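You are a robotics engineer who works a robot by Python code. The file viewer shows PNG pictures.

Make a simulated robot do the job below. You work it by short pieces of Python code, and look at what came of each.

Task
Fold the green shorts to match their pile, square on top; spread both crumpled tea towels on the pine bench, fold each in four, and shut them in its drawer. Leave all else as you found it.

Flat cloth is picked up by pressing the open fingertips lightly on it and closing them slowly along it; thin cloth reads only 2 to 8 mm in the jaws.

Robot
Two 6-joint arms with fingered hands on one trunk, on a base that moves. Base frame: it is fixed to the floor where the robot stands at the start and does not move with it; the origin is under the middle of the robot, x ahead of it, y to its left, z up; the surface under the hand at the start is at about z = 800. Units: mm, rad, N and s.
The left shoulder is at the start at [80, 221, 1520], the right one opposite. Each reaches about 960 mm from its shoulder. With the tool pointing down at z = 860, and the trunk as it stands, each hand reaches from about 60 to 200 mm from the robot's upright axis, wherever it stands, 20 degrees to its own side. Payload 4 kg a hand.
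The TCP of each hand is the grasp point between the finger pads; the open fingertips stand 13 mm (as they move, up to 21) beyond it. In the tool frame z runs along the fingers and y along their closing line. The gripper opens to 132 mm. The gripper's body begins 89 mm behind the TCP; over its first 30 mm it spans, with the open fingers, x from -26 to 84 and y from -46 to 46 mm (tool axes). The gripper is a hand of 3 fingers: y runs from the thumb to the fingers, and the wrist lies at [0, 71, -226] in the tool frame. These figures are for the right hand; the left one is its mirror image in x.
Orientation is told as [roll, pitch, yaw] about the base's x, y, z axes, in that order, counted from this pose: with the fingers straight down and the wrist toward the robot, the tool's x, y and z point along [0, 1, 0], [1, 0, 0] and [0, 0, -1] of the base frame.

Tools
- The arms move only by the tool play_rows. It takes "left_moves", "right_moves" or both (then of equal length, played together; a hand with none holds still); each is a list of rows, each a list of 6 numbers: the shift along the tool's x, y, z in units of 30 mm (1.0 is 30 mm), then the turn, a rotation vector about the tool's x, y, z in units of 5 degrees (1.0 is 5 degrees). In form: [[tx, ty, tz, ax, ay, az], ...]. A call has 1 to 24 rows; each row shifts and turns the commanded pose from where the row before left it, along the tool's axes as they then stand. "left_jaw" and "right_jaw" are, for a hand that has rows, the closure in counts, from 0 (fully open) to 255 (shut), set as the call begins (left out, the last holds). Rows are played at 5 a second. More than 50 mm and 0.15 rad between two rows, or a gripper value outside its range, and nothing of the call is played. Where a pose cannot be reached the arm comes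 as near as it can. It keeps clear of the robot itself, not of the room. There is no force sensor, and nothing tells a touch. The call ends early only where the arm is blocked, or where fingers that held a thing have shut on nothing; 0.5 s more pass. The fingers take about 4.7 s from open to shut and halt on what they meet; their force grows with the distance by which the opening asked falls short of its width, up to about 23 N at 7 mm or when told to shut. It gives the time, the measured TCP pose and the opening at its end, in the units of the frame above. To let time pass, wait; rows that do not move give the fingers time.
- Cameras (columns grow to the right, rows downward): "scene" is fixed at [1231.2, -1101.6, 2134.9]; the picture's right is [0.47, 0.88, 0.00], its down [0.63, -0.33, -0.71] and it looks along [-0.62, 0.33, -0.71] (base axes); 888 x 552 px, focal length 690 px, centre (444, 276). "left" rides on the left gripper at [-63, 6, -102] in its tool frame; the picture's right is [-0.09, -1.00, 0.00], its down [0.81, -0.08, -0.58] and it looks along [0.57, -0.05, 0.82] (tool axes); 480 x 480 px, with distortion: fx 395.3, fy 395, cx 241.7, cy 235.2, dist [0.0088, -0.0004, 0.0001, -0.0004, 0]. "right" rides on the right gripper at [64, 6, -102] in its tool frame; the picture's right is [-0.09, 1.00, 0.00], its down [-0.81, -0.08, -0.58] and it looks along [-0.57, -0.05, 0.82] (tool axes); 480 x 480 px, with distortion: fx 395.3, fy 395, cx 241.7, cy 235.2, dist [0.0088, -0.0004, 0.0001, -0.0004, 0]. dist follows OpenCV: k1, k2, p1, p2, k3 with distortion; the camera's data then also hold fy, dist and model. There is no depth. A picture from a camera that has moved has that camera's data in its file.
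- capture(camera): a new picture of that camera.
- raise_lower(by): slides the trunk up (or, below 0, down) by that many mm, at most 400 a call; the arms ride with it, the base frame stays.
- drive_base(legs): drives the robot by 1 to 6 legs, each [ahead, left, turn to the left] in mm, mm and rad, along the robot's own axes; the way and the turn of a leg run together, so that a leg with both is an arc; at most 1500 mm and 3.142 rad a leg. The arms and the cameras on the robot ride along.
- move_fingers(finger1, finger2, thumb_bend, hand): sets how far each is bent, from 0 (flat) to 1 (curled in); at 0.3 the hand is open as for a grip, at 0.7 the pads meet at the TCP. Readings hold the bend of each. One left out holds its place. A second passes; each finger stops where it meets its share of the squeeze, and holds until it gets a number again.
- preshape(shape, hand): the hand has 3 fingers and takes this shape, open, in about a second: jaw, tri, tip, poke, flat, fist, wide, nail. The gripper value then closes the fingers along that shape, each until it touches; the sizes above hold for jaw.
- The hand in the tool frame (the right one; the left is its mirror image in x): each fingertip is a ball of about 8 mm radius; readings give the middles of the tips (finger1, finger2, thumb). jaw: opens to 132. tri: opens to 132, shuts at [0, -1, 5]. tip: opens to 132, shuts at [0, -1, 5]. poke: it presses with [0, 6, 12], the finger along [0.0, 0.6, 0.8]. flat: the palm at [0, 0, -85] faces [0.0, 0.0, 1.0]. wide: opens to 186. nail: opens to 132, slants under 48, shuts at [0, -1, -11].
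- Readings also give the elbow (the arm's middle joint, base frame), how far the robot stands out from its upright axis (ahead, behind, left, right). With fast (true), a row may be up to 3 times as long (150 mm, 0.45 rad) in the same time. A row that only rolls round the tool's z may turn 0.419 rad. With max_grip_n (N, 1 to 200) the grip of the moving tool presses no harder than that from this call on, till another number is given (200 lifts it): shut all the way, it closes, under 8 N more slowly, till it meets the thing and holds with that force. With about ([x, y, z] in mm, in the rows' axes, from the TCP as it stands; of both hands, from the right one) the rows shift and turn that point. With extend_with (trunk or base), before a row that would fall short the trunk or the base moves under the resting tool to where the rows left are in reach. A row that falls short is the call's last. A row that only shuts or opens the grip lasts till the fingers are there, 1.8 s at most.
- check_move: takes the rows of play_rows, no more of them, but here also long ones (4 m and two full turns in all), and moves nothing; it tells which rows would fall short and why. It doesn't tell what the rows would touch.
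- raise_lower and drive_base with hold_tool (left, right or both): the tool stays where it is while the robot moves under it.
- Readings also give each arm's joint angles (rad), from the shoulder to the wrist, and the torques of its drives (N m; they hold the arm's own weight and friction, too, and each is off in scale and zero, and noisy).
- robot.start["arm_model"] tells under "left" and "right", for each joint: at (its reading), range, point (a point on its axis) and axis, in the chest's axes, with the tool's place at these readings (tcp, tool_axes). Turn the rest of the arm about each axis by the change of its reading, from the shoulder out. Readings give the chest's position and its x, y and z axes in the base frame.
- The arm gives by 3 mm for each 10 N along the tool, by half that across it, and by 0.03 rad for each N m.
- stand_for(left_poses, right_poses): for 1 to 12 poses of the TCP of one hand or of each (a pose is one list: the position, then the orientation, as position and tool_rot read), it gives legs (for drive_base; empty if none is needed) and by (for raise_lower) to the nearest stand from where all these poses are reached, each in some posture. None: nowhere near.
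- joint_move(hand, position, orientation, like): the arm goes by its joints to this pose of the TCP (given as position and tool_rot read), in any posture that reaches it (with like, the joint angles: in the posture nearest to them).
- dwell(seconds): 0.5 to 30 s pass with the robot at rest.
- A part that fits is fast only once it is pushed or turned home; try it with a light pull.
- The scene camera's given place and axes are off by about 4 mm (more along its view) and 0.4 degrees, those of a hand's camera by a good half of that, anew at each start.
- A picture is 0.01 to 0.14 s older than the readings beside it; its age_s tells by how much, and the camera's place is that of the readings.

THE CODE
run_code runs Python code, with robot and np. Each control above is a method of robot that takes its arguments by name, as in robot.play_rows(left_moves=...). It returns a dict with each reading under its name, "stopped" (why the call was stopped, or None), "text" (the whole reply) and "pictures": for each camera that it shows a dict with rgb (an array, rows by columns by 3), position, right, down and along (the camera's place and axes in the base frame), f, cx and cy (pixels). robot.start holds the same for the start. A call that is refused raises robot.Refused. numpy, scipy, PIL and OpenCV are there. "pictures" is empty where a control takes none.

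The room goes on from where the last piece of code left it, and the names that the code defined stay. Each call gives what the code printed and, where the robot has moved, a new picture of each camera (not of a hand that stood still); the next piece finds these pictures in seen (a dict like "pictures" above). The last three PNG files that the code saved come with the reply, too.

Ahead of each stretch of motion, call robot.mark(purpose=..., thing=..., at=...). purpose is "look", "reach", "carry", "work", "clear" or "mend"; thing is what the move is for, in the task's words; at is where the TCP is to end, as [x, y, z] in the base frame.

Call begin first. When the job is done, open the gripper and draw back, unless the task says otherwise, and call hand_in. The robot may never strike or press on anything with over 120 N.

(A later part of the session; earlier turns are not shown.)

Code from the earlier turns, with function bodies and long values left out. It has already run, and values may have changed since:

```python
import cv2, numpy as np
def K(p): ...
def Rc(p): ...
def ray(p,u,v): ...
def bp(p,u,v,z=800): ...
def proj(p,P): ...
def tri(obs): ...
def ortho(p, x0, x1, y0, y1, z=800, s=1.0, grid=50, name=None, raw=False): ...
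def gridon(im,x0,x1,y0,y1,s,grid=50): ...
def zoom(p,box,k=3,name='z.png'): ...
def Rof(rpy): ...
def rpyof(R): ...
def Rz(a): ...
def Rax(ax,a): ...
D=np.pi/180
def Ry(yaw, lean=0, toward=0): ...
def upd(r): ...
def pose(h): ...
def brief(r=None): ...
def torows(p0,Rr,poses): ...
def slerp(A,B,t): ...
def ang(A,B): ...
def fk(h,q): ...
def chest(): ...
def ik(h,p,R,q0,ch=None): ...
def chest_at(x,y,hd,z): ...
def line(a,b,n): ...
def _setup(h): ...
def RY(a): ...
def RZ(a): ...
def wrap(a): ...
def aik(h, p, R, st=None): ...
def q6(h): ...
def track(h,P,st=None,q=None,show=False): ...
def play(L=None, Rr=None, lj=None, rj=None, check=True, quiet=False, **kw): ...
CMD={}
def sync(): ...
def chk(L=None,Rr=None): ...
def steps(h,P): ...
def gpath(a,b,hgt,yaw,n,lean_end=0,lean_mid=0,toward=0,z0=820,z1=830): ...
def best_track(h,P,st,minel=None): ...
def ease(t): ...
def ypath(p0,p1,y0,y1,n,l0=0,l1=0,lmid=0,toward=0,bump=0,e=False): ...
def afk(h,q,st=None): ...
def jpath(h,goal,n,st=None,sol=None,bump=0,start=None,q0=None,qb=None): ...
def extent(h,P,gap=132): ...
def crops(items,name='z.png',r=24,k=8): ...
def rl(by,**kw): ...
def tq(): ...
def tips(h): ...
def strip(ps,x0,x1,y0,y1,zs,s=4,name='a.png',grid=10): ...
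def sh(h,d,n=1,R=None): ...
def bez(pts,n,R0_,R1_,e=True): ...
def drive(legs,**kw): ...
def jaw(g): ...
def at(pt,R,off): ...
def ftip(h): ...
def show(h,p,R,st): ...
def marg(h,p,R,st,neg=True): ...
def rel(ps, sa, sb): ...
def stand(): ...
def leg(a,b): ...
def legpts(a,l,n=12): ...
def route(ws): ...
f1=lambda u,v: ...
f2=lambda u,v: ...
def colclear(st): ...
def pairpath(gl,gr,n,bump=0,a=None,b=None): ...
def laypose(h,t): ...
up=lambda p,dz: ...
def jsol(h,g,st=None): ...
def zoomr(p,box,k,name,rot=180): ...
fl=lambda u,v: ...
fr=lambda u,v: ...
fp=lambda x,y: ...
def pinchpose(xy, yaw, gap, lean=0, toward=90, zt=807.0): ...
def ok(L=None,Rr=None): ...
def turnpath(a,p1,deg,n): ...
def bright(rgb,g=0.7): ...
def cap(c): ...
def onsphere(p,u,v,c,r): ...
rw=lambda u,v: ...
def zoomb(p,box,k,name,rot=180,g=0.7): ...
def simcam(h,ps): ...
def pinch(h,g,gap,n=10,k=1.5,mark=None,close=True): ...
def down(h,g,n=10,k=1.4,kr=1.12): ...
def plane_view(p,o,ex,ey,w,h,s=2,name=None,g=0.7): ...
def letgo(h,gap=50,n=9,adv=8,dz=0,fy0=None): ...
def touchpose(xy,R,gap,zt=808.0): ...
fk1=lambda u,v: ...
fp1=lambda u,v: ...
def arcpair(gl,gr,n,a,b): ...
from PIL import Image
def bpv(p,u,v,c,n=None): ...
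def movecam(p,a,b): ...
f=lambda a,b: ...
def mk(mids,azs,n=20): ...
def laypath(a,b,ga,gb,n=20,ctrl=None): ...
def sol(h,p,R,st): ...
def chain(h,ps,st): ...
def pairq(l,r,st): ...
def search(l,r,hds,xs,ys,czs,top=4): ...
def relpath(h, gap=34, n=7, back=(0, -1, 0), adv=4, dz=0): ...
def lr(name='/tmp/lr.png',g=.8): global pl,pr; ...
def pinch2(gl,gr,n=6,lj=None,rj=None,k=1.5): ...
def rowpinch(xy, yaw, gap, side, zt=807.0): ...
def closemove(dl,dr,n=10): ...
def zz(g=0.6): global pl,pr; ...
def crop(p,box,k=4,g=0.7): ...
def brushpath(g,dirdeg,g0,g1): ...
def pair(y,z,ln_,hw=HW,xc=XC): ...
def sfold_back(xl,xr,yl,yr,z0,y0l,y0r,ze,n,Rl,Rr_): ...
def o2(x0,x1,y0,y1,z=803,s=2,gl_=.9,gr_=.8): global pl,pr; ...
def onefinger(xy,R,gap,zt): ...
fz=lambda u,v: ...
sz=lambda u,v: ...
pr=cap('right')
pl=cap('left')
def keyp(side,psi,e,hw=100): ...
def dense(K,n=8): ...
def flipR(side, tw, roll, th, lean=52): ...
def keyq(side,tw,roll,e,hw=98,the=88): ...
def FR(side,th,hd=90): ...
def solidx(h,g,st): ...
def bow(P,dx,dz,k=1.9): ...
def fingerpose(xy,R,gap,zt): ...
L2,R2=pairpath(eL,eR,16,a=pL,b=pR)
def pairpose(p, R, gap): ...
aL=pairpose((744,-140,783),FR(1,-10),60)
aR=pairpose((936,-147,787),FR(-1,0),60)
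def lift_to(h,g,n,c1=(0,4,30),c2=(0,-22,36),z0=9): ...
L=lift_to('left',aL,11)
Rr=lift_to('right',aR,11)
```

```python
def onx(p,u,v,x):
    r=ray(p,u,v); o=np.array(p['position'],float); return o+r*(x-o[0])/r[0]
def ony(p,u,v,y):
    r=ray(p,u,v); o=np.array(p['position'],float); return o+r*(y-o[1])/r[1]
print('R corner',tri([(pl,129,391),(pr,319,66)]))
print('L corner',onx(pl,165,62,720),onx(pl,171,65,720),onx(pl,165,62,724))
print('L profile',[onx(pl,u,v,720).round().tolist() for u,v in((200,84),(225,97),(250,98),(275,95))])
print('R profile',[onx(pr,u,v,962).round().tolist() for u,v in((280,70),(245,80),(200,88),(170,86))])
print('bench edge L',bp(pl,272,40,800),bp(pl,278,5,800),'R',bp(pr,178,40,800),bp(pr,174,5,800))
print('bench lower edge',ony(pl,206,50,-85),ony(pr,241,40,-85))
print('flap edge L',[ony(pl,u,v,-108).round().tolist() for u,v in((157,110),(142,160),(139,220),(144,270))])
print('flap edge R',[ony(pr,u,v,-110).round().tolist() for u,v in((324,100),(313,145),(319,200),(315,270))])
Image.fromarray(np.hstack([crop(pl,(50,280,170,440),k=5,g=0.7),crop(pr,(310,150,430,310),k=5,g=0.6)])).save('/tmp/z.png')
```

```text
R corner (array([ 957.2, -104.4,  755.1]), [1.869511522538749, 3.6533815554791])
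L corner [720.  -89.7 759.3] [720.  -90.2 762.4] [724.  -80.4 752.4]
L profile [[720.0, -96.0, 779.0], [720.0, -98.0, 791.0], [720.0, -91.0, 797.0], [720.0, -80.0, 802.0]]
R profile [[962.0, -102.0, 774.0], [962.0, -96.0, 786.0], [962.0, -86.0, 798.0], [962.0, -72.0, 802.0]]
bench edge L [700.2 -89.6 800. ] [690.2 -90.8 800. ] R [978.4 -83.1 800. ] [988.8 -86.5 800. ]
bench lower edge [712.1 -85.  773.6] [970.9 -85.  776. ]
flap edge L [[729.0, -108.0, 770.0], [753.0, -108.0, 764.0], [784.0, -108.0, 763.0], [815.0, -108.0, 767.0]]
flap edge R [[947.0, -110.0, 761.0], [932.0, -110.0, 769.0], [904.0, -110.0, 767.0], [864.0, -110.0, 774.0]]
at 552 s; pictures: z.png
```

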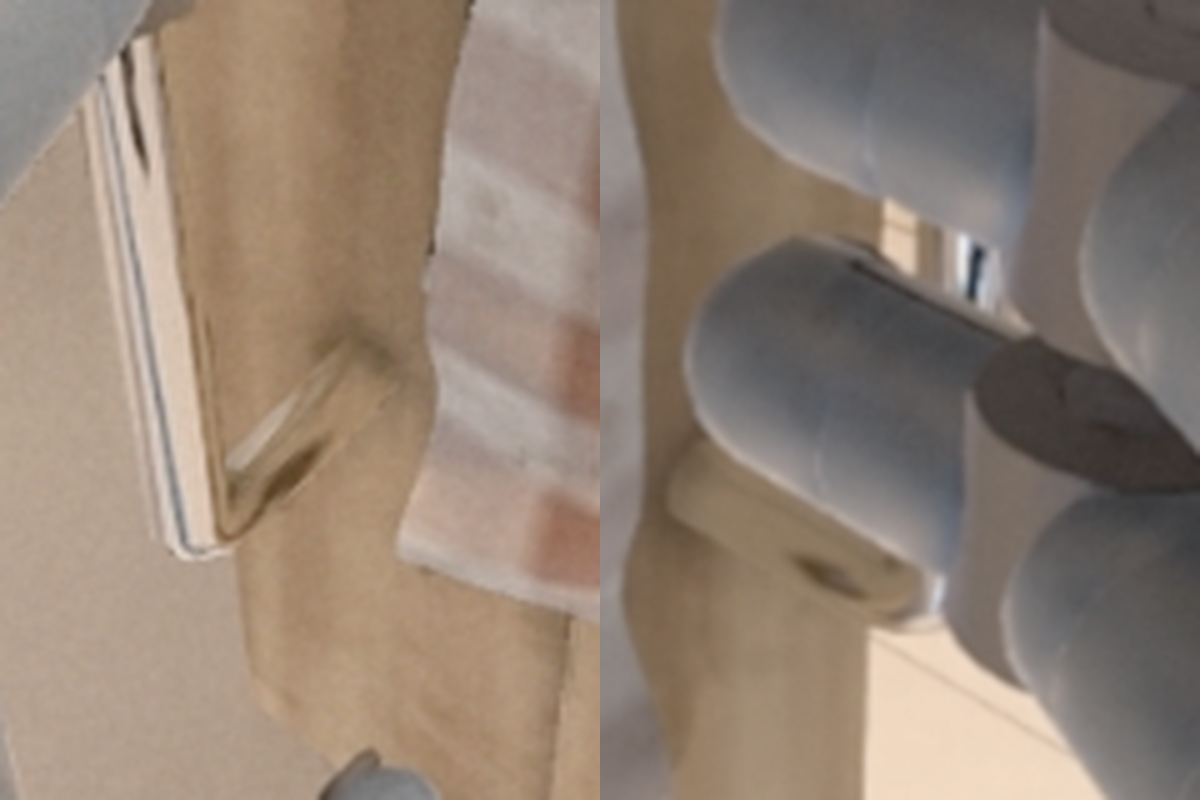

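```python
a=gridon(bright(pl['rgb'],0.8),(110,40,290,300),4) if False else None
Image.fromarray(np.hstack([crop(pl,(110,40,290,300),k=4,g=0.8),crop(pr,(170,40,350,300),k=4,g=0.6)])).save('/tmp/z.png')
print(pl['position'],pr['position'])
```

```text
[ 666.  -215.2  852.5] [1012.3 -208.7  868.4]
at 552 s; pictures: z.png
```

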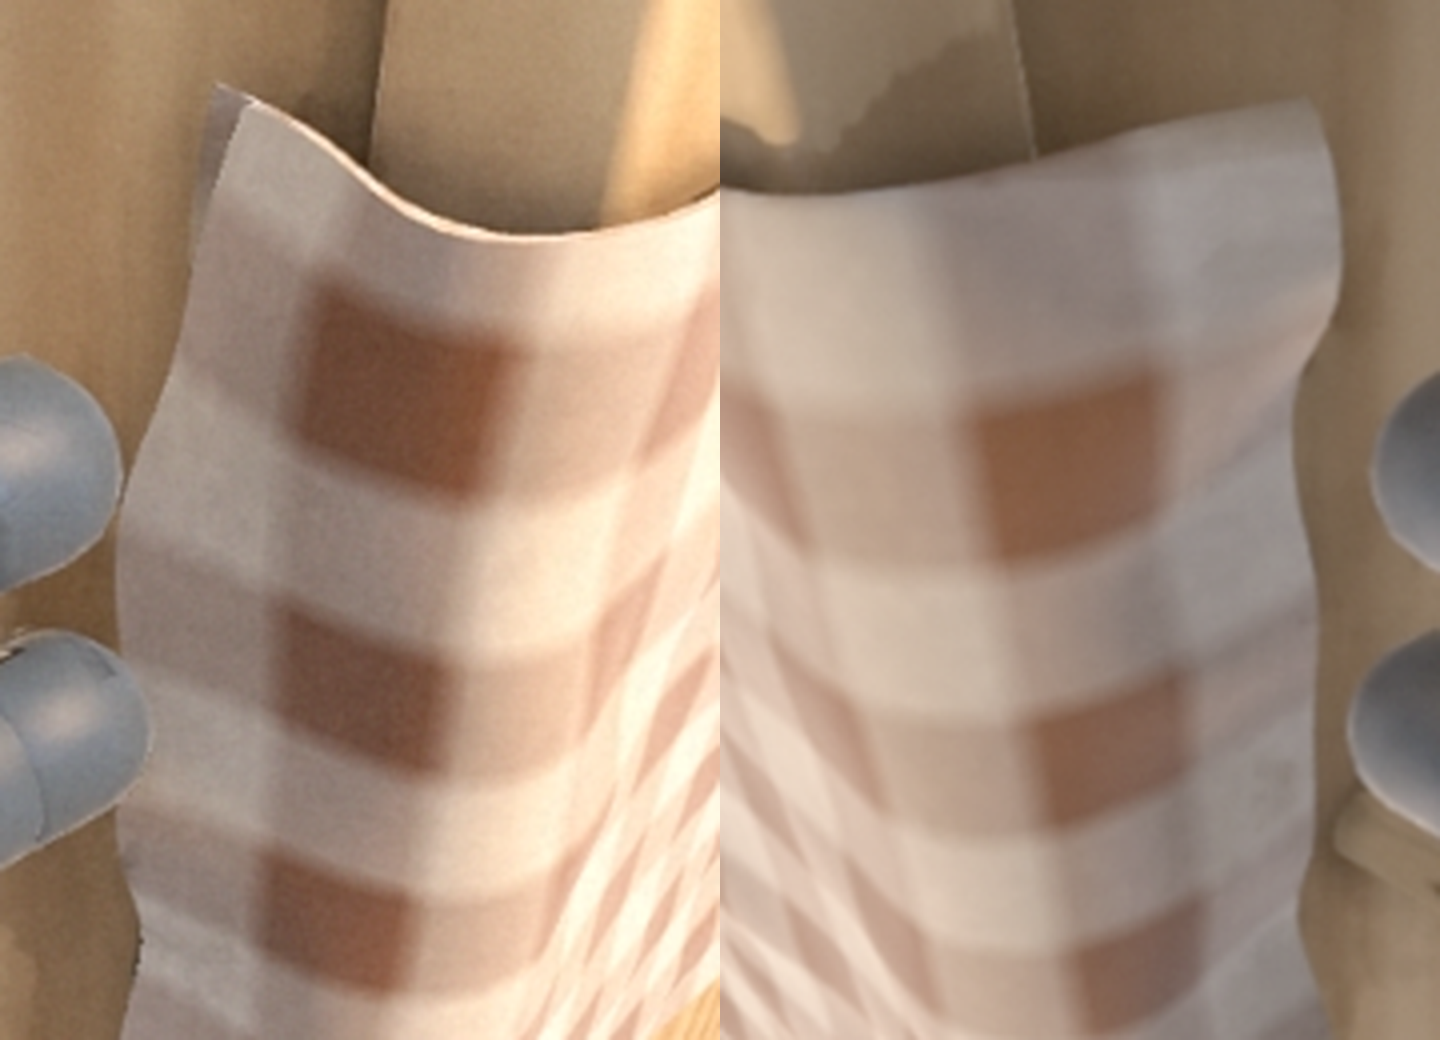

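```python
cl=lambda u,v:(110+u/4-.5,40+v/4-.5); cr=lambda u,v:(170+(u-720)/4-.5,40+v/4-.5)
print('top cols L',[bp(pl,*cl(*p),804).round().tolist() for p in((680,308),(640,470),(625,605),(590,750))])
print('top cols R',[bp(pr,*cr(*p),804).round().tolist() for p in((770,395),(812,555),(850,700),(885,812))])
for x,p in((730,(203,200)),(748,(178,375)),(767,(122,530)),(787,(118,700)),(806,(118,805)),(828,(138,900))): print('L',[onx(pl,*cl(*p),x+d).round().tolist() for d in(-2,0,2)])
for x,p in((945,(1340,280)),(925,(1295,455)),(904,(1317,605)),(885,(1310,715)),(864,(1310,830))): print('R',[onx(pr,*cr(*p),x+d).round().tolist() for d in(-2,0,2)])
# handle
print('bar right end',[ony(pl,88,387,y).round().tolist() for y in(-115,-120,-125)],'post root',ony(pl,124,352,-86).round())
print('left post root',ony(pr,325,245,-86).round(),'bar',[ony(pr,402,60,y).round().tolist() for y in(-115,-120,-125)])
```

```text
top cols L [[729.0, -76.0, 804.0], [747.0, -75.0, 804.0], [769.0, -68.0, 804.0], [792.0, -66.0, 804.0]]
top cols R [[941.0, -72.0, 804.0], [921.0, -70.0, 804.0], [899.0, -68.0, 804.0], [880.0, -68.0, 804.0]]
L [[728.0, -96.0, 762.0], [730.0, -92.0, 759.0], [732.0, -88.0, 756.0]]
L [[746.0, -97.0, 761.0], [748.0, -94.0, 759.0], [750.0, -91.0, 757.0]]
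L [[765.0, -101.0, 757.0], [767.0, -98.0, 755.0], [769.0, -96.0, 753.0]]
L [[785.0, -104.0, 760.0], [787.0, -103.0, 759.0], [789.0, -101.0, 757.0]]
L [[804.0, -102.0, 759.0], [806.0, -101.0, 757.0], [808.0, -99.0, 756.0]]
L [[826.0, -97.0, 758.0], [828.0, -95.0, 756.0], [830.0, -94.0, 755.0]]
R [[943.0, -109.0, 760.0], [945.0, -112.0, 763.0], [947.0, -115.0, 766.0]]
R [[923.0, -103.0, 762.0], [925.0, -106.0, 765.0], [927.0, -108.0, 767.0]]
R [[902.0, -103.0, 760.0], [904.0, -105.0, 762.0], [906.0, -107.0, 764.0]]
R [[883.0, -100.0, 759.0], [885.0, -102.0, 761.0], [887.0, -103.0, 763.0]]
R [[862.0, -98.0, 759.0], [864.0, -100.0, 761.0], [866.0, -101.0, 762.0]]
bar right end [[971.0, -115.0, 722.0], [956.0, -120.0, 729.0], [941.0, -125.0, 735.0]] post root [951. -86. 732.]
left post root [842. -86. 740.] bar [[948.0, -115.0, 720.0], [952.0, -120.0, 728.0], [955.0, -125.0, 736.0]]
at 552 s; pictures: none, as the robot has not moved
```

```python
pL=fingerpose((752,10),FR(1,22),60,808.8); pR=fingerpose((930,10),FR(-1,22),60,808.6)
def over(h,g,n):
    a=CMD[h]; return bez([a[0],a[0]+[0,-6,75],g[0]+[0,-25,50],g[0]],n,a[1],g[1])
L=over('left',pL,12); Rr=over('right',pR,12)
for P in(L,Rr): print([ (R@np.array([0,37.5,5.4])+p)[1:].round().tolist() for p,R in P])
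L+=[(pL[0]+[0,16*ease(i/4),0],pL[1]) for i in range(1,5)]; Rr+=[(pR[0]+[0,15*ease(i/4),0],pR[1]) for i in range(1,5)]
if ok(L,Rr):
    robot.mark(purpose='mend',thing='checked tea towel',at=[float(v) for v in L[-1][0]])
    play(L,Rr); print(tips('left'),tips('right'))
    aL=pairpose((744,-135,775),FR(1,-8),60); aR=pairpose((937,-137,776),FR(-1,0),60)
    def lift2(h,g,n):
        a=up(CMD[h],14); return [up(CMD[h],5),a]+bez([a[0],a[0]+[0,-10,25],g[0]+[0,-30,75],g[0]],n,a[1],g[1])
    L=lift2('left',aL,12); Rr=lift2('right',aR,12)
    for P in(L,Rr): print([ (R@np.array([0,37.5,5.4])+p)[1:].round().tolist() for p,R in P])
    lr()
```

```text
[[-141.0, 794.0], [-139.0, 808.0], [-130.0, 822.0], [-115.0, 833.0], [-96.0, 840.0], [-75.0, 842.0], [-54.0, 842.0], [-35.0, 839.0], [-17.0, 833.0], [-4.0, 826.0], [5.0, 818.0], [10.0, 810.0]]
[[-148.0, 798.0], [-145.0, 812.0], [-135.0, 826.0], [-119.0, 837.0], [-99.0, 843.0], [-78.0, 845.0], [-56.0, 844.0], [-36.0, 840.0], [-19.0, 834.0], [-5.0, 827.0], [5.0, 818.0], [10.0, 810.0]]
left [760.2  56.5 833.7] [  9.1  28.8 -84.3] gap 59.1 q [-0.39, -0.14, 0.0, 1.49, -1.11, -0.37, -1.78]
right [920.9  55.1 833.5] [ -8.9  28.9 -95.7] gap 59.1 q [-0.41, -0.13, 0.0, 1.49, -1.15, -0.4, -1.74]
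base [844.9, -486.7, 1.576] chest [845.8, -485.3, 1480.5] t 555.9
left err [0.2 0.3 0.4] ang 0.004
right err [-1.1 -0.1  0.4] ang 0.005
[[751.8  27.2 809.9]
 [775.7  25.9 813.4]
 [756.6  92.7 848.6]] [[928.8  25.2 809.2]
 [905.2  25.5 811.7]
 [924.2  90.5 848.4]]
[[26.0, 815.0], [26.0, 824.0], [19.0, 830.0], [7.0, 834.0], [-10.0, 836.0], [-29.0, 838.0], [-49.0, 838.0], [-71.0, 836.0], [-93.0, 832.0], [-113.0, 826.0], [-130.0, 816.0], [-139.0, 801.0], [-139.0, 786.0], [-135.0, 775.0]]
[[25.0, 815.0], [25.0, 824.0], [18.0, 830.0], [5.0, 834.0], [-11.0, 837.0], [-30.0, 839.0], [-51.0, 839.0], [-73.0, 837.0], [-94.0, 833.0], [-115.0, 827.0], [-131.0, 816.0], [-141.0, 802.0], [-141.0, 787.0], [-137.0, 776.0]]
at 556 s; pictures: scene, right, left, lr.png
```

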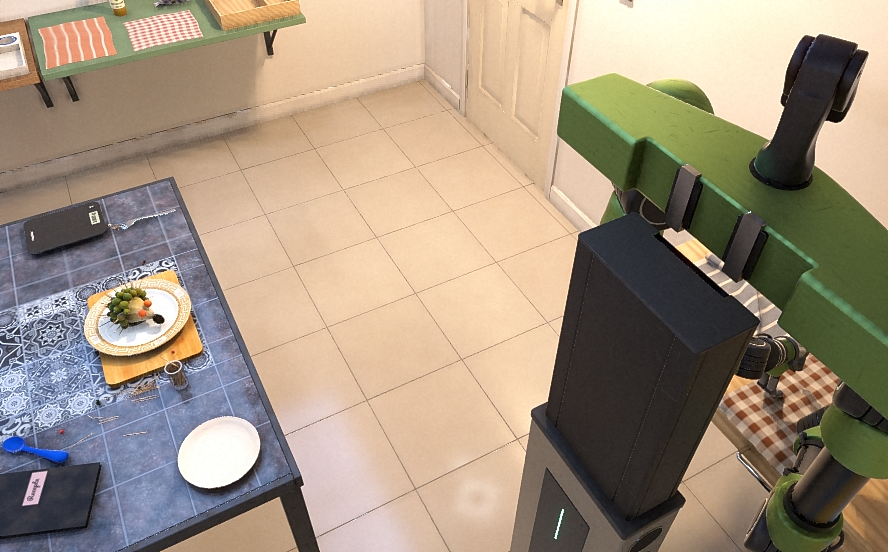

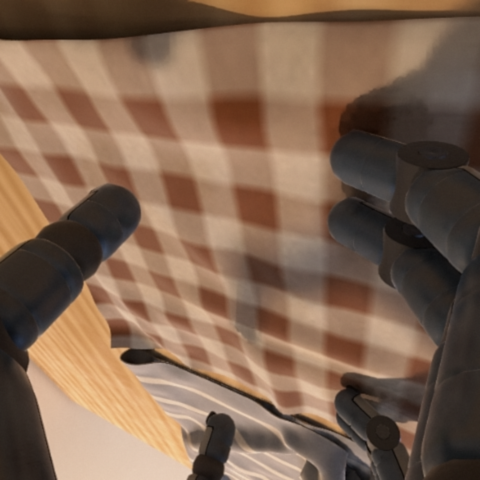

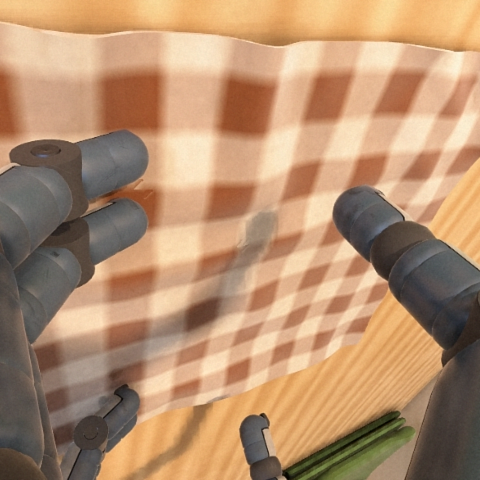

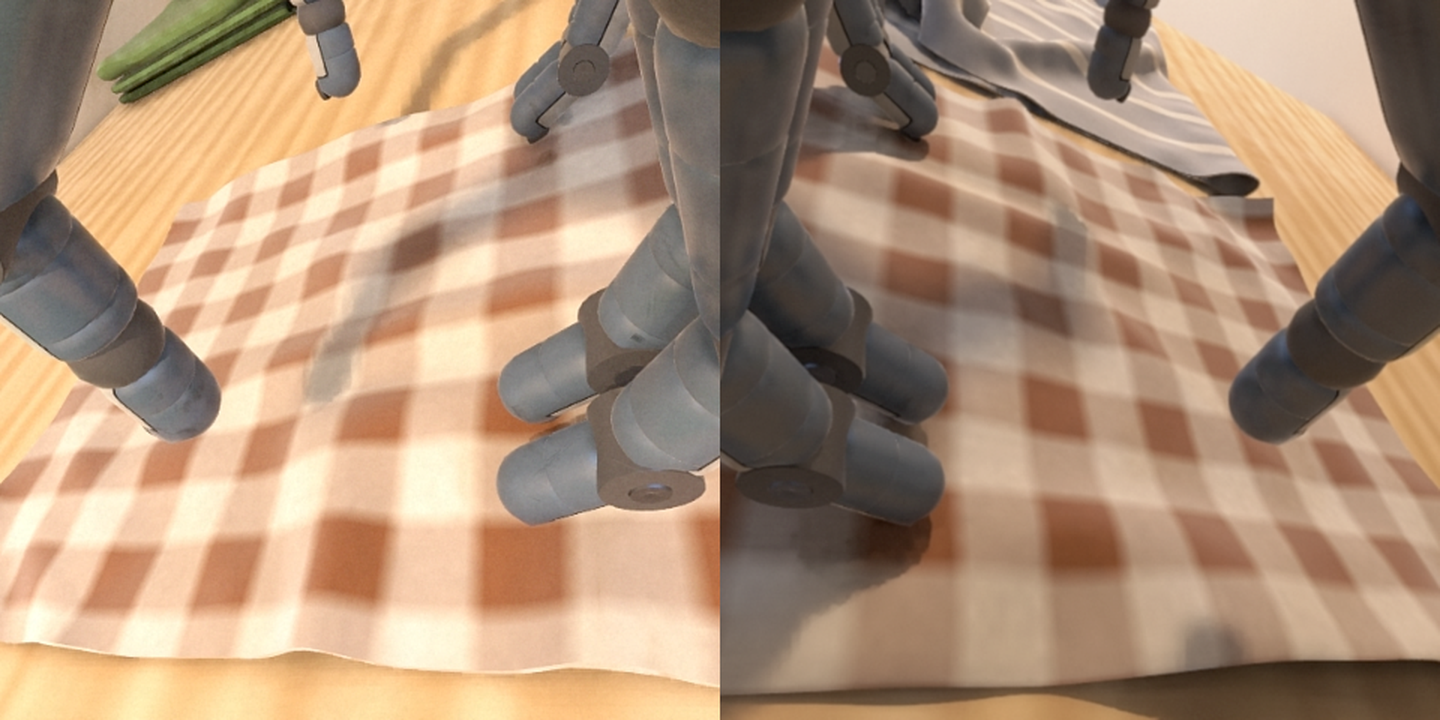

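```python
o2(700,1000,-40,270,z=804,s=2.6)
```

```text
at 556 s; pictures: o.png
```

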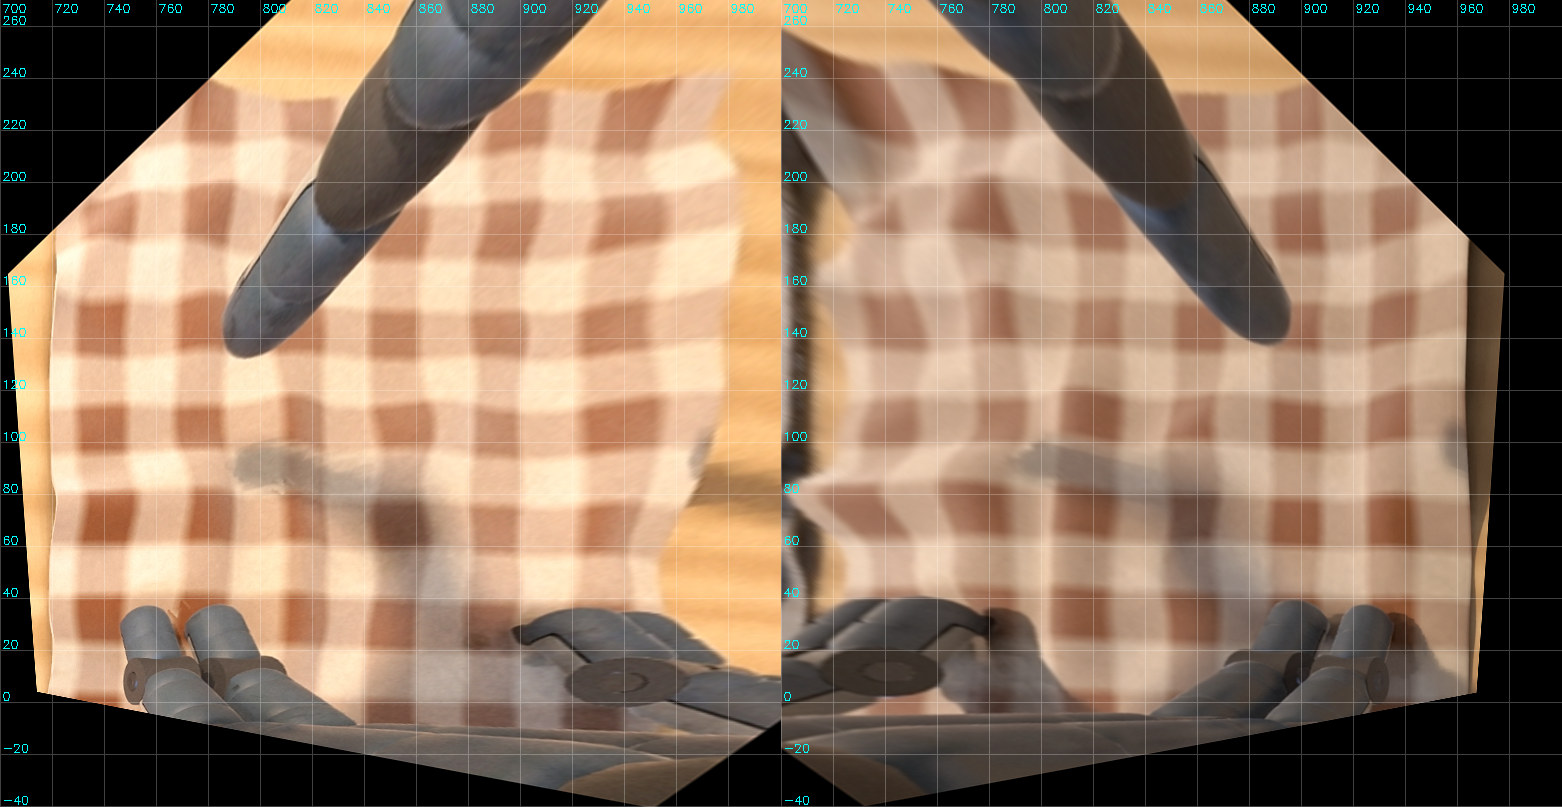

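```python
def lift3(h,g,n,dy):
    a0=(CMD[h][0]+[0,dy,0],CMD[h][1]); a=up(a0,14)
    return [(CMD[h][0]+[0,dy*0.6,0],CMD[h][1]),a0,up(a0,5),a]+bez([a[0],a[0]+[0,-10,25],g[0]+[0,-30,75],g[0]],n,a[1],g[1])
L=lift3('left',aL,12,4); Rr=lift3('right',aR,12,3)
if ok(L,Rr):
    robot.mark(purpose='reach',thing='checked tea towel',at=[float(v) for v in aL[0]])
    play(L,Rr); print(tips('left'),tips('right'))
    lr()
    Image.fromarray(np.hstack([crop(pl,(110,40,290,300),k=4,g=0.8),crop(pr,(170,40,350,300),k=4,g=0.6)])).save('/tmp/z.png')
```

```text
left [ 739.2 -119.6  809.2] [ 14.9  58.7 -80.3] gap 60.2 q [-1.03, -0.41, 0.0, 1.24, -2.1, -1.29, -0.56]
right [ 940.  -117.6  807.7] [-12.8  51.  -98.2] gap 59.7 q [-1.01, -0.44, 0.0, 1.38, -1.97, -1.14, -0.7]
base [844.9, -486.7, 1.576] chest [845.8, -485.0, 1480.5] t 559.9
left err [-0.9  0.9 -0.6] ang 0.004
right err [-0.9  0.2 -0.7] ang 0.003
[[ 731.5 -134.4  772.2]
 [ 754.7 -135.9  776.3]
 [ 735.6  -95.8  840.3]] [[ 948.1 -136.4  773.6]
 [ 924.2 -136.8  776.4]
 [ 943.4  -90.5  834.9]]
at 560 s; pictures: scene, right, left, lr.png, z.png
```

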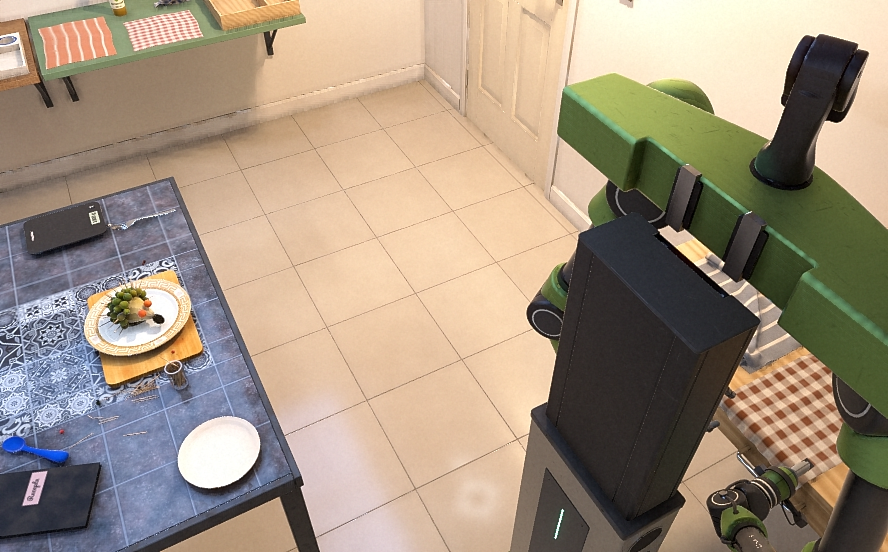

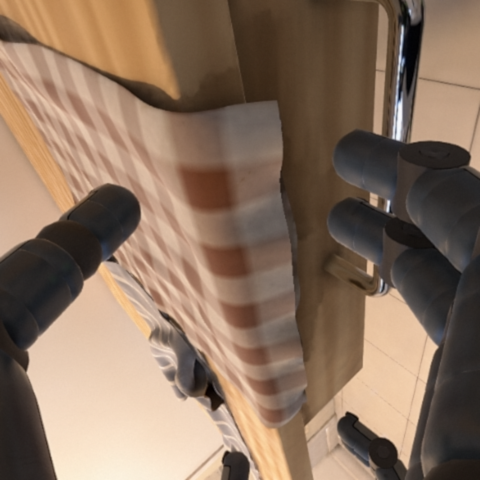

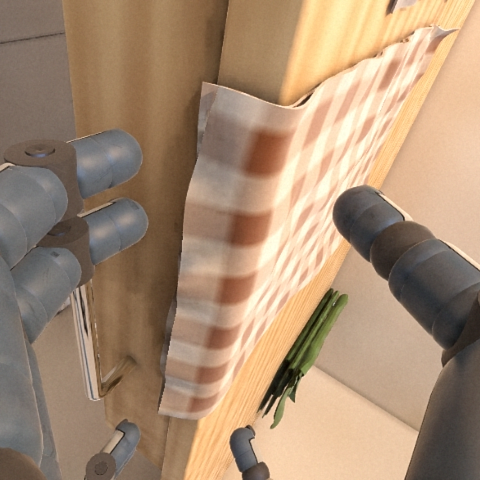

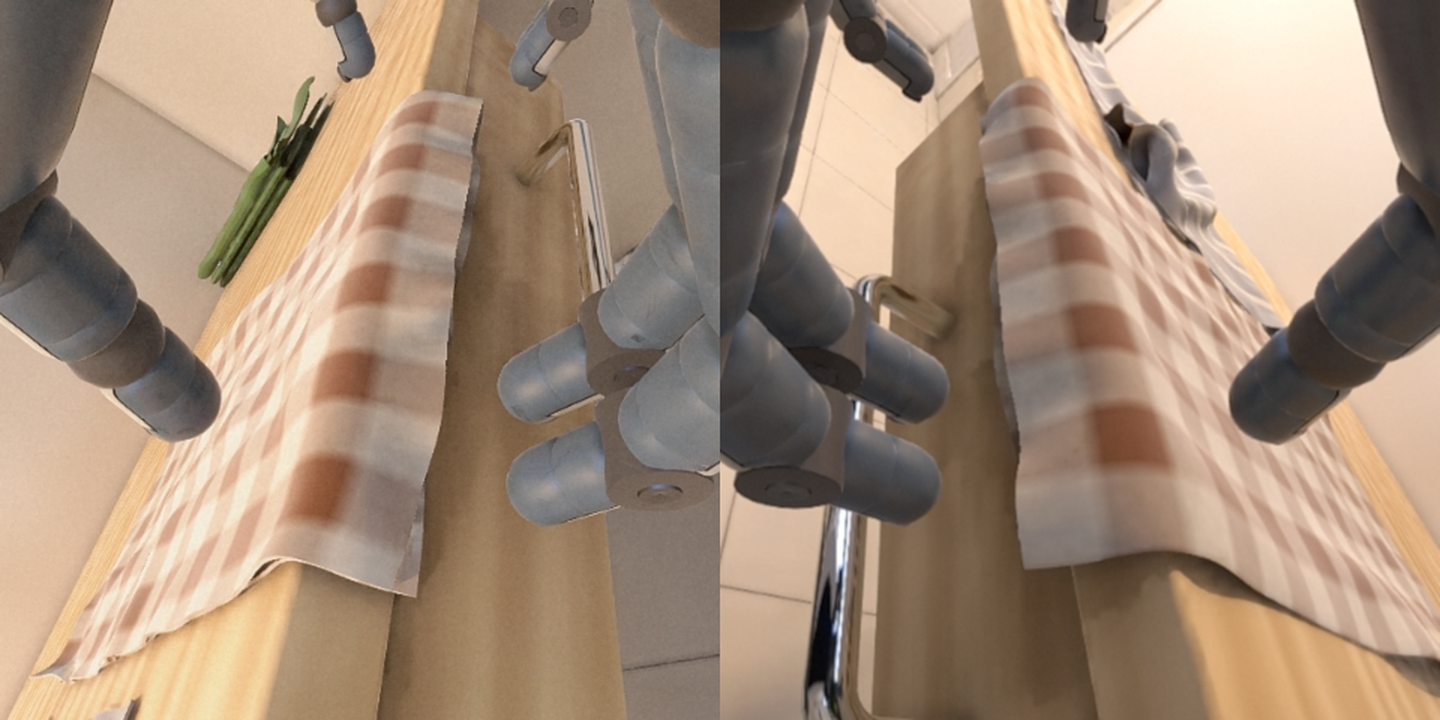

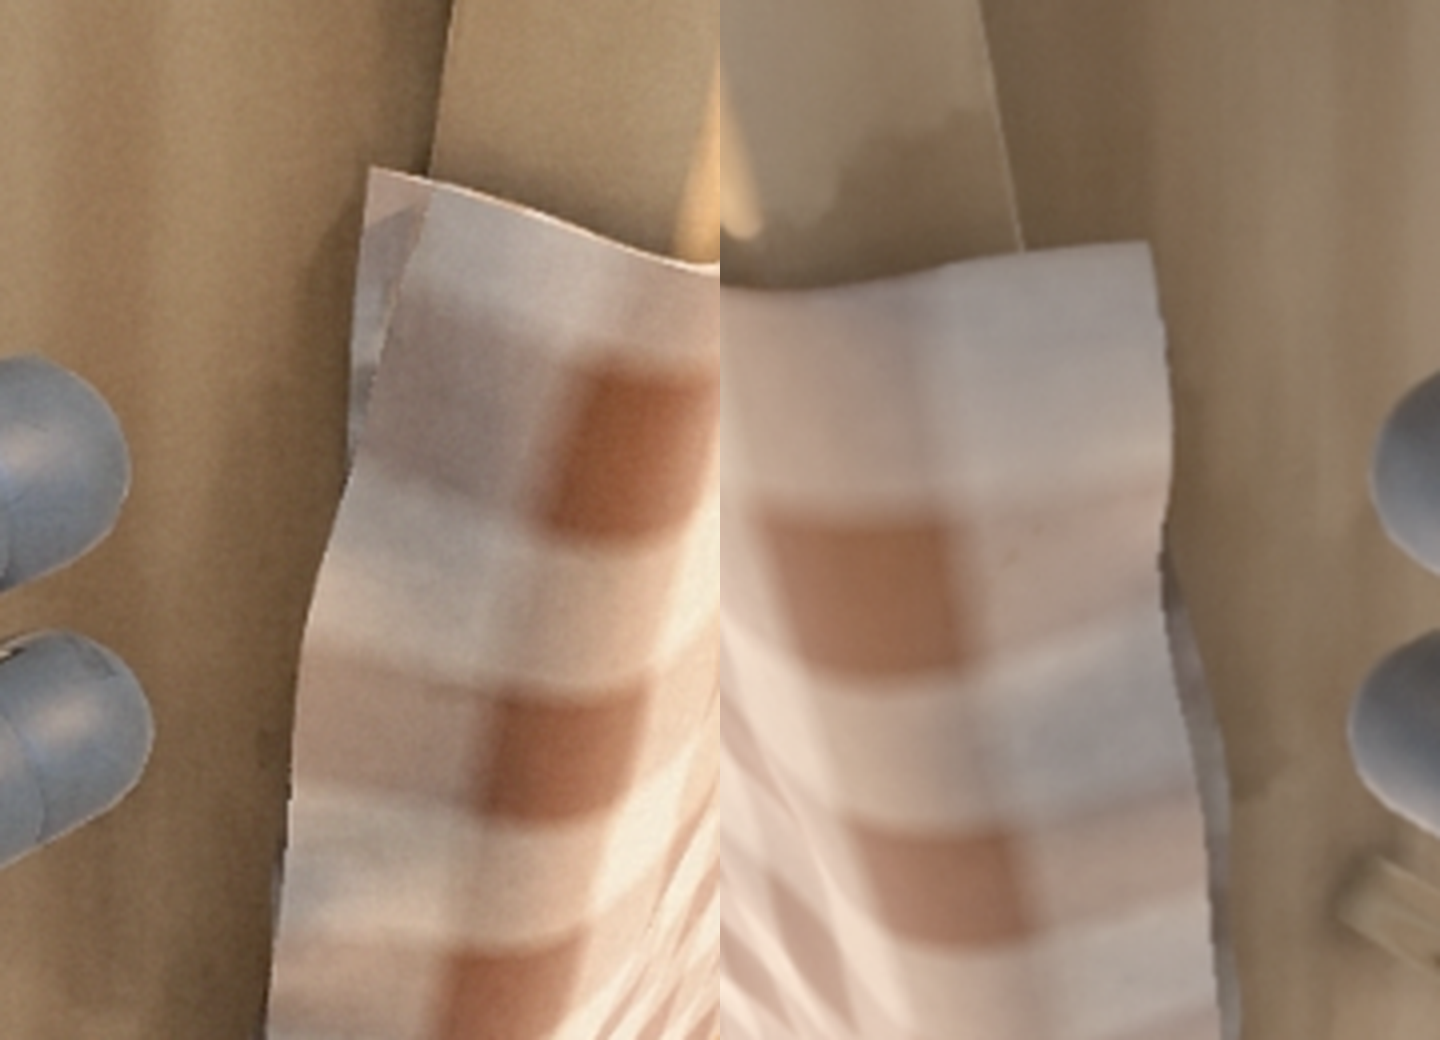

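```python
print('top cols L',[bp(pl,*cl(*p),804).round().tolist() for p in((720,375),(680,525),(655,680),(620,820))])
print('top cols R',[bp(pr,*cr(*p),804).round().tolist() for p in((760,512),(808,672),(848,820),(885,935))])
for x,p in((720,(372,168)),(730,(362,240)),(748,(350,465)),(767,(305,640)),(787,(293,790))): print('L',[onx(pl,*cl(*p),x+d).round().tolist() for d in(-2,0,2)])
for x,p in((957,(1147,243)),(941,(1170,485)),(921,(1162,610)),(900,(1197,775)),(880,(1210,885))): print('R',[onx(pr,*cr(*p),x+d).round().tolist() for d in(-2,0,2)])
print('R corner',tri([(pl,159,414),(pr,276.5,100.5)]))
# bench top edge as a line, from both cameras
def line2(pa,ua,pb,ub):
    # horizontal line along x seen in two cameras: least squares y,z
    A=[];b=[]
    for p,us in((pa,ua),(pb,ub)):
        o=np.array(p['position'])
        for u in us:
            r=ray(p,*u); n=np.array([-r[2],r[1]]); n/=np.linalg.norm(n); A.append(n); b.append(n@o[1:])
    return np.array(A),np.array(b)
for p,us in((pl,[(281,95),(292,50),(303,3),(195,450)]),(pr,[(178,90),(166,45),(156,3),(283,460)])): print([bp(p,*u,800)[:2].round(1).tolist() for u in us])
for p,us in((pl,[(218,80),(223,40),(228,3),(168,450)]),(pr,[(245,100),(238,50),(229,3),(310,460)])): print([ony(p,*u,-86)[[0,2]].round(1).tolist() for u in us])
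print('handle',tri([(pl,97,392),(pr,405,8)]))
```

```text
top cols L [[727.0, -82.0, 804.0], [744.0, -81.0, 804.0], [766.0, -75.0, 804.0], [789.0, -72.0, 804.0]]
top cols R [[939.0, -76.0, 804.0], [919.0, -74.0, 804.0], [896.0, -72.0, 804.0], [876.0, -71.0, 804.0]]
L [[718.0, -92.0, 772.0], [720.0, -88.0, 769.0], [722.0, -83.0, 766.0]]
L [[728.0, -85.0, 767.0], [730.0, -81.0, 765.0], [732.0, -77.0, 762.0]]
L [[746.0, -93.0, 774.0], [748.0, -90.0, 772.0], [750.0, -88.0, 770.0]]
L [[765.0, -98.0, 774.0], [767.0, -95.0, 773.0], [769.0, -93.0, 771.0]]
L [[785.0, -98.0, 775.0], [787.0, -96.0, 774.0], [789.0, -95.0, 773.0]]
R [[955.0, -95.0, 769.0], [957.0, -99.0, 772.0], [959.0, -102.0, 775.0]]
R [[939.0, -105.0, 779.0], [941.0, -108.0, 781.0], [943.0, -110.0, 783.0]]
R [[919.0, -97.0, 775.0], [921.0, -99.0, 776.0], [923.0, -101.0, 778.0]]
R [[898.0, -99.0, 775.0], [900.0, -101.0, 776.0], [902.0, -102.0, 778.0]]
R [[878.0, -97.0, 773.0], [880.0, -98.0, 775.0], [882.0, -100.0, 776.0]]
R corner (array([ 958.4, -101.3,  774.1]), [0.24090647345204386, 0.42505277062029434])
[[713.1, -88.6], [699.2, -88.9], [686.7, -89.5], [1033.8, -79.8]]
[[969.0, -85.1], [982.6, -85.9], [993.5, -87.2], [632.9, -78.3]]
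[[717.9, 774.3], [704.6, 774.1], [693.7, 774.0], [1056.9, 777.0]]
[[956.0, 775.9], [972.9, 775.1], [986.8, 775.3], [602.6, 776.9]]
handle (array([ 971.7, -111.6,  721.9]), [0.4872798382062645, 1.2198320797604265])
at 560 s; pictures: none, as the robot has not moved
```

```python
print('right post root',onx(pl,133,361,970).round(1))
print('left post root',bp(pr,329,263,722).round(1), 'left bar end',bp(pr,382,288,722).round(1))
# drawer front: lower edge seen from both cameras; left end seen by the right camera
for y in(-86,-80,-74,-68):
    print(y,[ony(pl,*u,y)[[0,2]].round().tolist() for u in((64,5),(70,60),(75,130),(103,420))],[ony(pr,*u,y)[[0,2]].round().tolist() for u in((379,10),(375,110),(365,320),(363,371),(305,424))])
Image.fromarray(np.hstack([crop(pl,(80,340,220,480),k=6,g=0.55),crop(pr,(250,330,390,470),k=6,g=0.5)])).save('/tmp/z.png')
```

```text
right post root [970.  -76.6 726. ]
left post root [817.5 -71.2 722. ] left bar end [ 824.3 -111.9  722. ]
-86 [[714.0, 698.0], [736.0, 698.0], [770.0, 697.0], [1110.0, 693.0]] [[964.0, 700.0], [919.0, 700.0], [747.0, 701.0], [669.0, 701.0], [680.0, 775.0]]
-80 [[717.0, 691.0], [739.0, 691.0], [776.0, 689.0], [1132.0, 686.0]] [[961.0, 692.0], [914.0, 692.0], [733.0, 693.0], [651.0, 693.0], [662.0, 771.0]]
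-74 [[719.0, 683.0], [743.0, 684.0], [781.0, 682.0], [1154.0, 678.0]] [[959.0, 684.0], [909.0, 683.0], [718.0, 685.0], [633.0, 685.0], [644.0, 767.0]]
-68 [[722.0, 676.0], [746.0, 676.0], [786.0, 674.0], [1176.0, 670.0]] [[956.0, 675.0], [904.0, 675.0], [704.0, 677.0], [614.0, 677.0], [626.0, 762.0]]
at 560 s; pictures: z.png
```

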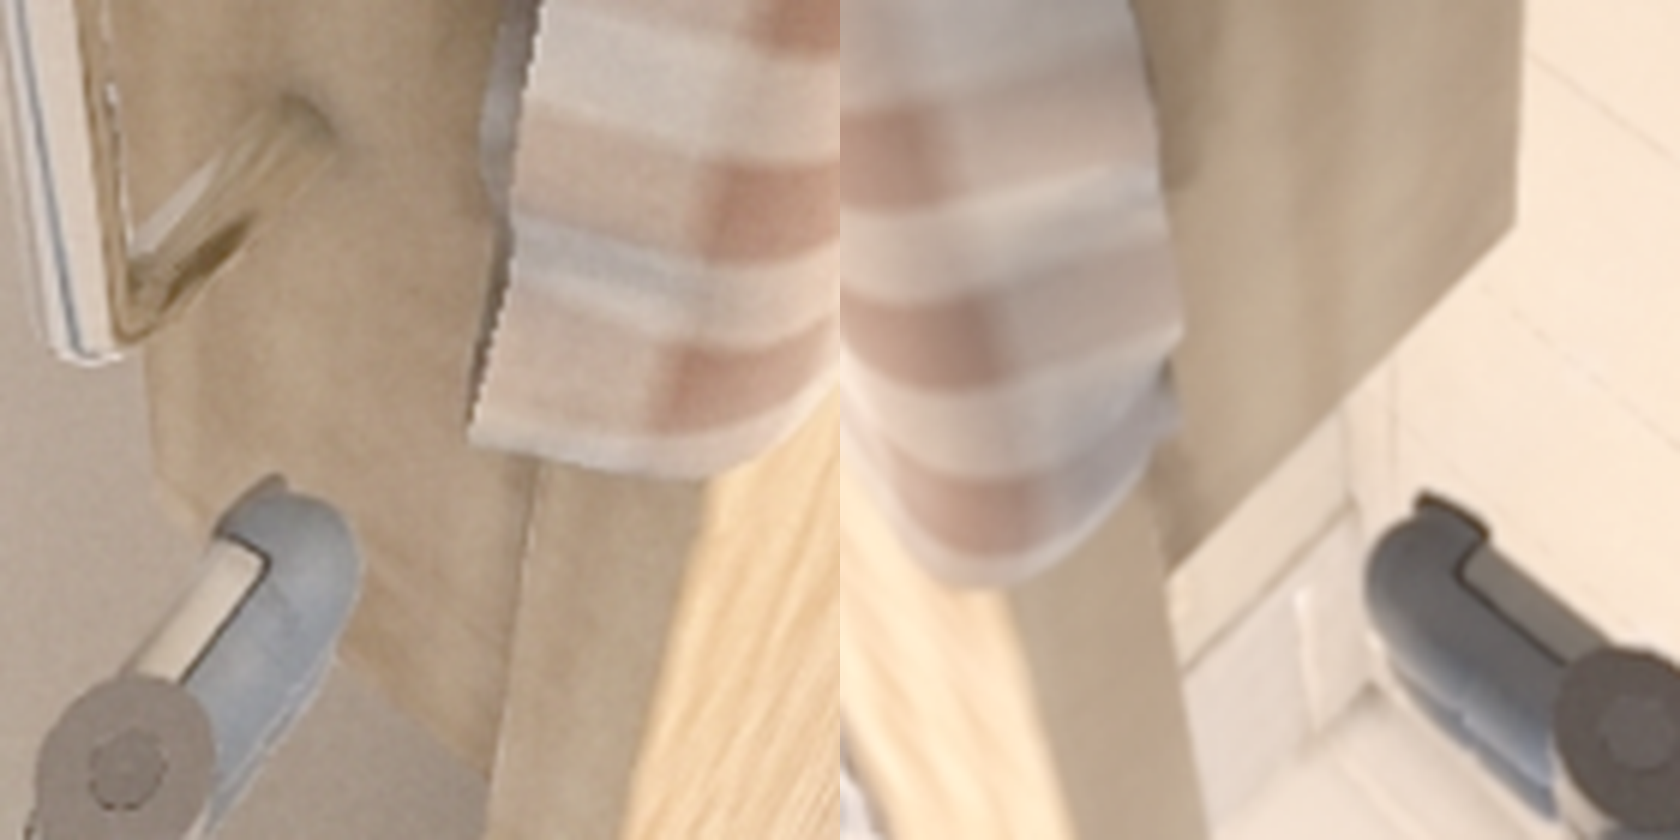

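```python
print('R finger joint',onx(pl,101.5,466,918).round(1),'tip',onx(pl,130,434,924).round(1),'nail',onx(pl,126,420,924).round(1))
print('L finger joint',onx(pr,382,451,761).round(1),'tip',onx(pr,349,426,755).round(1),'nail',onx(pr,347,412,755).round(1))
print(tips('right'),tips('left'))
```

```text
R finger joint [ 918.  -156.2  777.4] tip [ 924.  -133.1  776.5] nail [ 924.  -128.4  768.7]
L finger joint [ 761.  -153.8  774.3] tip [ 755.  -130.8  774.9] nail [ 755.  -124.5  769.1]
[[ 948.1 -136.4  773.6]
 [ 924.2 -136.8  776.4]
 [ 943.4  -90.5  834.9]] [[ 731.5 -134.4  772.2]
 [ 754.7 -135.9  776.3]
 [ 735.6  -95.8  840.3]]
at 560 s; pictures: none, as the robot has not moved
```

```python
def EG(side,lean,hd=90): return RZ(hd*D)@flipR(side,0,0,52-lean)
RL,RR=EG(1,70),EG(-1,58)
def fpath(h,x,pts,R1,nrot,gap=60):
    R0_=CMD[h][1]; return [pairpose((x,y,z),slerp(R0_,R1,min(1,(i+1)/nrot)),gap) for i,(y,z) in enumerate(pts)]
ptsL=[(-131,767),(-122,760),(-110,757),(-98,757),(-90,757.5),(-88,761),(-88.5,765),(-92,767.5),(-97,770.5),(-102,775)]
ptsR=[(-133,768),(-123,761),(-111,758.5),(-99,758.5),(-91,759),(-89,762),(-89.5,765.5),(-93,768),(-97,772),(-101,778)]
L=fpath('left',747,ptsL,RL,4); Rr=fpath('right',935,ptsR,RR,4)
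print(steps('left',L),track('left',L),track('right',Rr),pairq(L[-1],Rr[-1],stand()))
if ok(L,Rr):
    robot.mark(purpose='reach',thing='checked tea towel',at=[float(v) for v in L[-1][0]])
    play(L,Rr); print(tips('left'),tips('right'))
    lr()
```

```text
(np.float64(10.642531103876287), np.float64(0.05792167208906005)) (np.float64(0.2886487949845275), np.float64(0.11994114680519186), array([-1. , -0.2,  0.9, -2.2, -1.5, -0.6])) (np.float64(0.7102199160471216), np.float64(0.07714031563752322), array([-1. , -0.3,  1.2, -2.1, -1.2, -0.8])) (np.float64(0.47428623090060795), np.float64(0.7737505245864136), np.float64(189.45881994895686))
left [745.9 -93.7 811.1] [  0.4  69.7 -89.7] gap 60.2 q [-1.01, -0.24, 0.0, 0.95, -2.22, -1.5, -0.58]
right [934.7 -86.  811.9] [ -0.5  57.8 -90.3] gap 59.7 q [-0.97, -0.33, 0.0, 1.24, -2.08, -1.21, -0.76]
base [844.9, -486.7, 1.576] chest [845.9, -484.9, 1480.5] t 562.5
left err [-1.1  0.5 -1. ] ang 0.006
right err [-0.3 -0.3 -0.8] ang 0.006
[[ 734.2 -102.3  773.2]
 [ 757.8 -102.8  774.2]
 [ 745.1  -76.   846.3]] [[ 946.8 -101.5  777.3]
 [ 922.7 -101.   776.9]
 [ 935.2  -62.1  842.1]]
at 563 s; pictures: scene, right, left, lr.png
```

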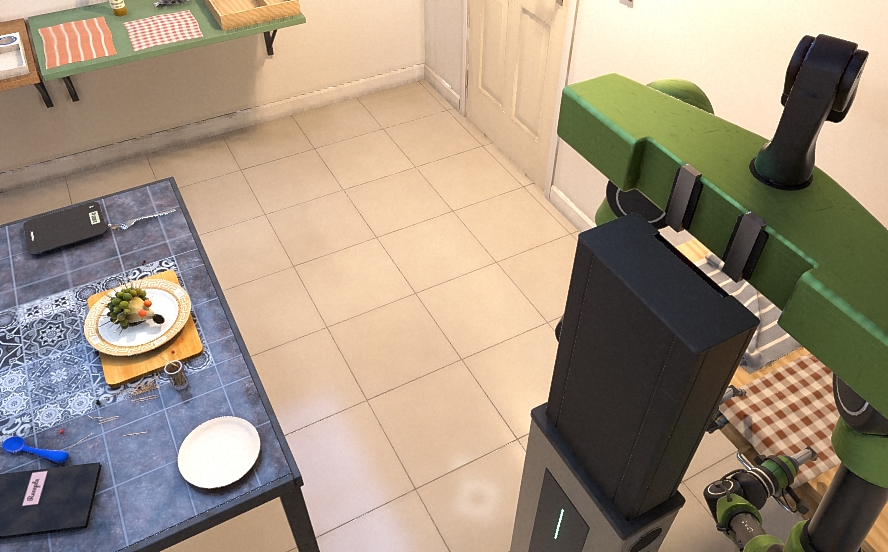

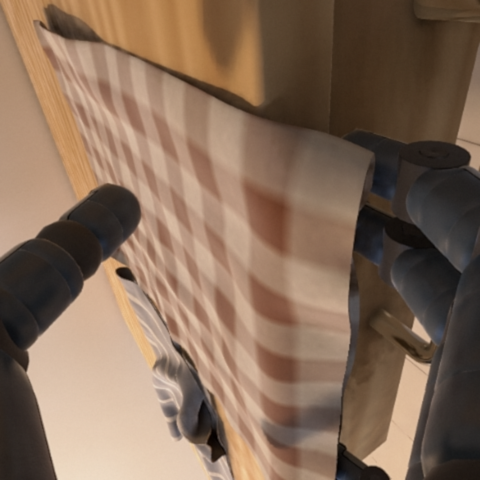

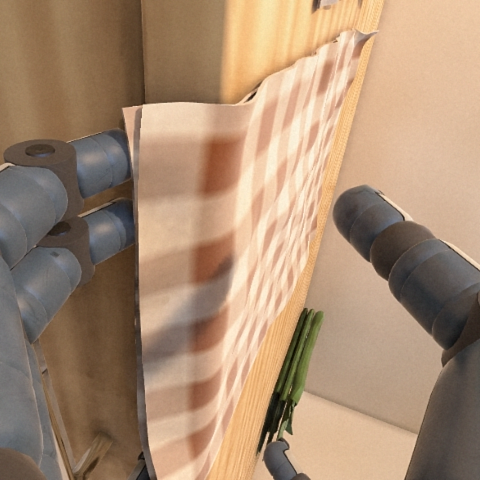

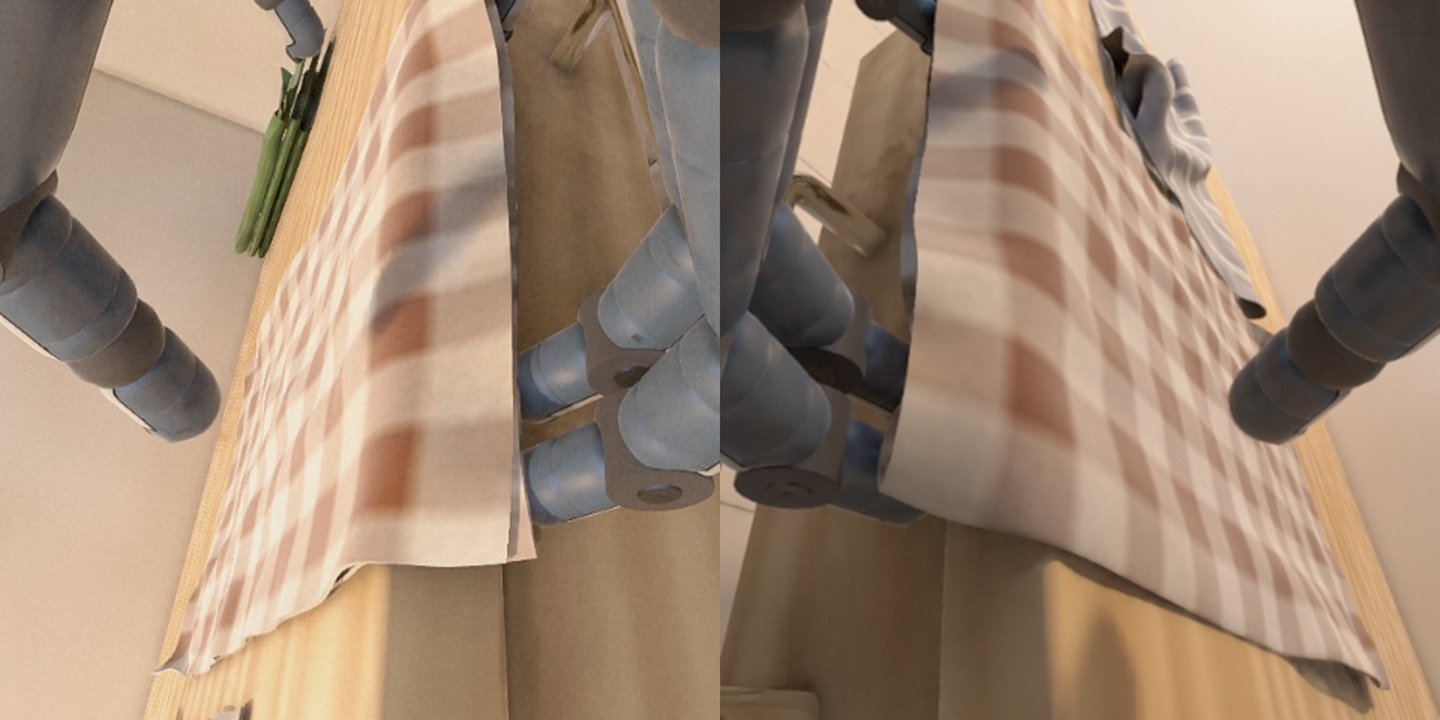

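```python
L=fpath('left',746,[(-106,781),(-107,789),(-104,796),(-100,801),(-97,803)],EG(1,64),5)
Rr=fpath('right',934,[(-103,785),(-102,792),(-100,797),(-98,801),(-97,803)],RR,5)
robot.mark(purpose='reach',thing='checked tea towel',at=[float(v) for v in L[-1][0]])
play(L,Rr); print(tips('left'),tips('right'))
lr()
```

```text
left [745.3 -84.6 838.4] [  0.3  64.2 -89.6] gap 60.2 q [-0.95, -0.36, 0.0, 1.25, -2.18, -1.27, -0.72]
right [933.4 -81.5 837.3] [ -0.1  58.2 -90. ] gap 59.7 q [-0.95, -0.37, 0.0, 1.36, -2.07, -1.16, -0.83]
base [844.9, -486.7, 1.576] chest [845.8, -485.0, 1480.5] t 564.1
left err [-0.7  0.8 -0.7] ang 0.004
right err [-0.6  0.2 -0.4] ang 0.004
[[733.6 -96.9 801.5]
 [757.2 -97.2 802.5]
 [744.5 -63.6 871.7]] [[945.6 -96.7 802.6]
 [921.5 -96.3 802.1]
 [933.8 -57.8 867.7]]
at 564 s; pictures: scene, right, left, lr.png
```

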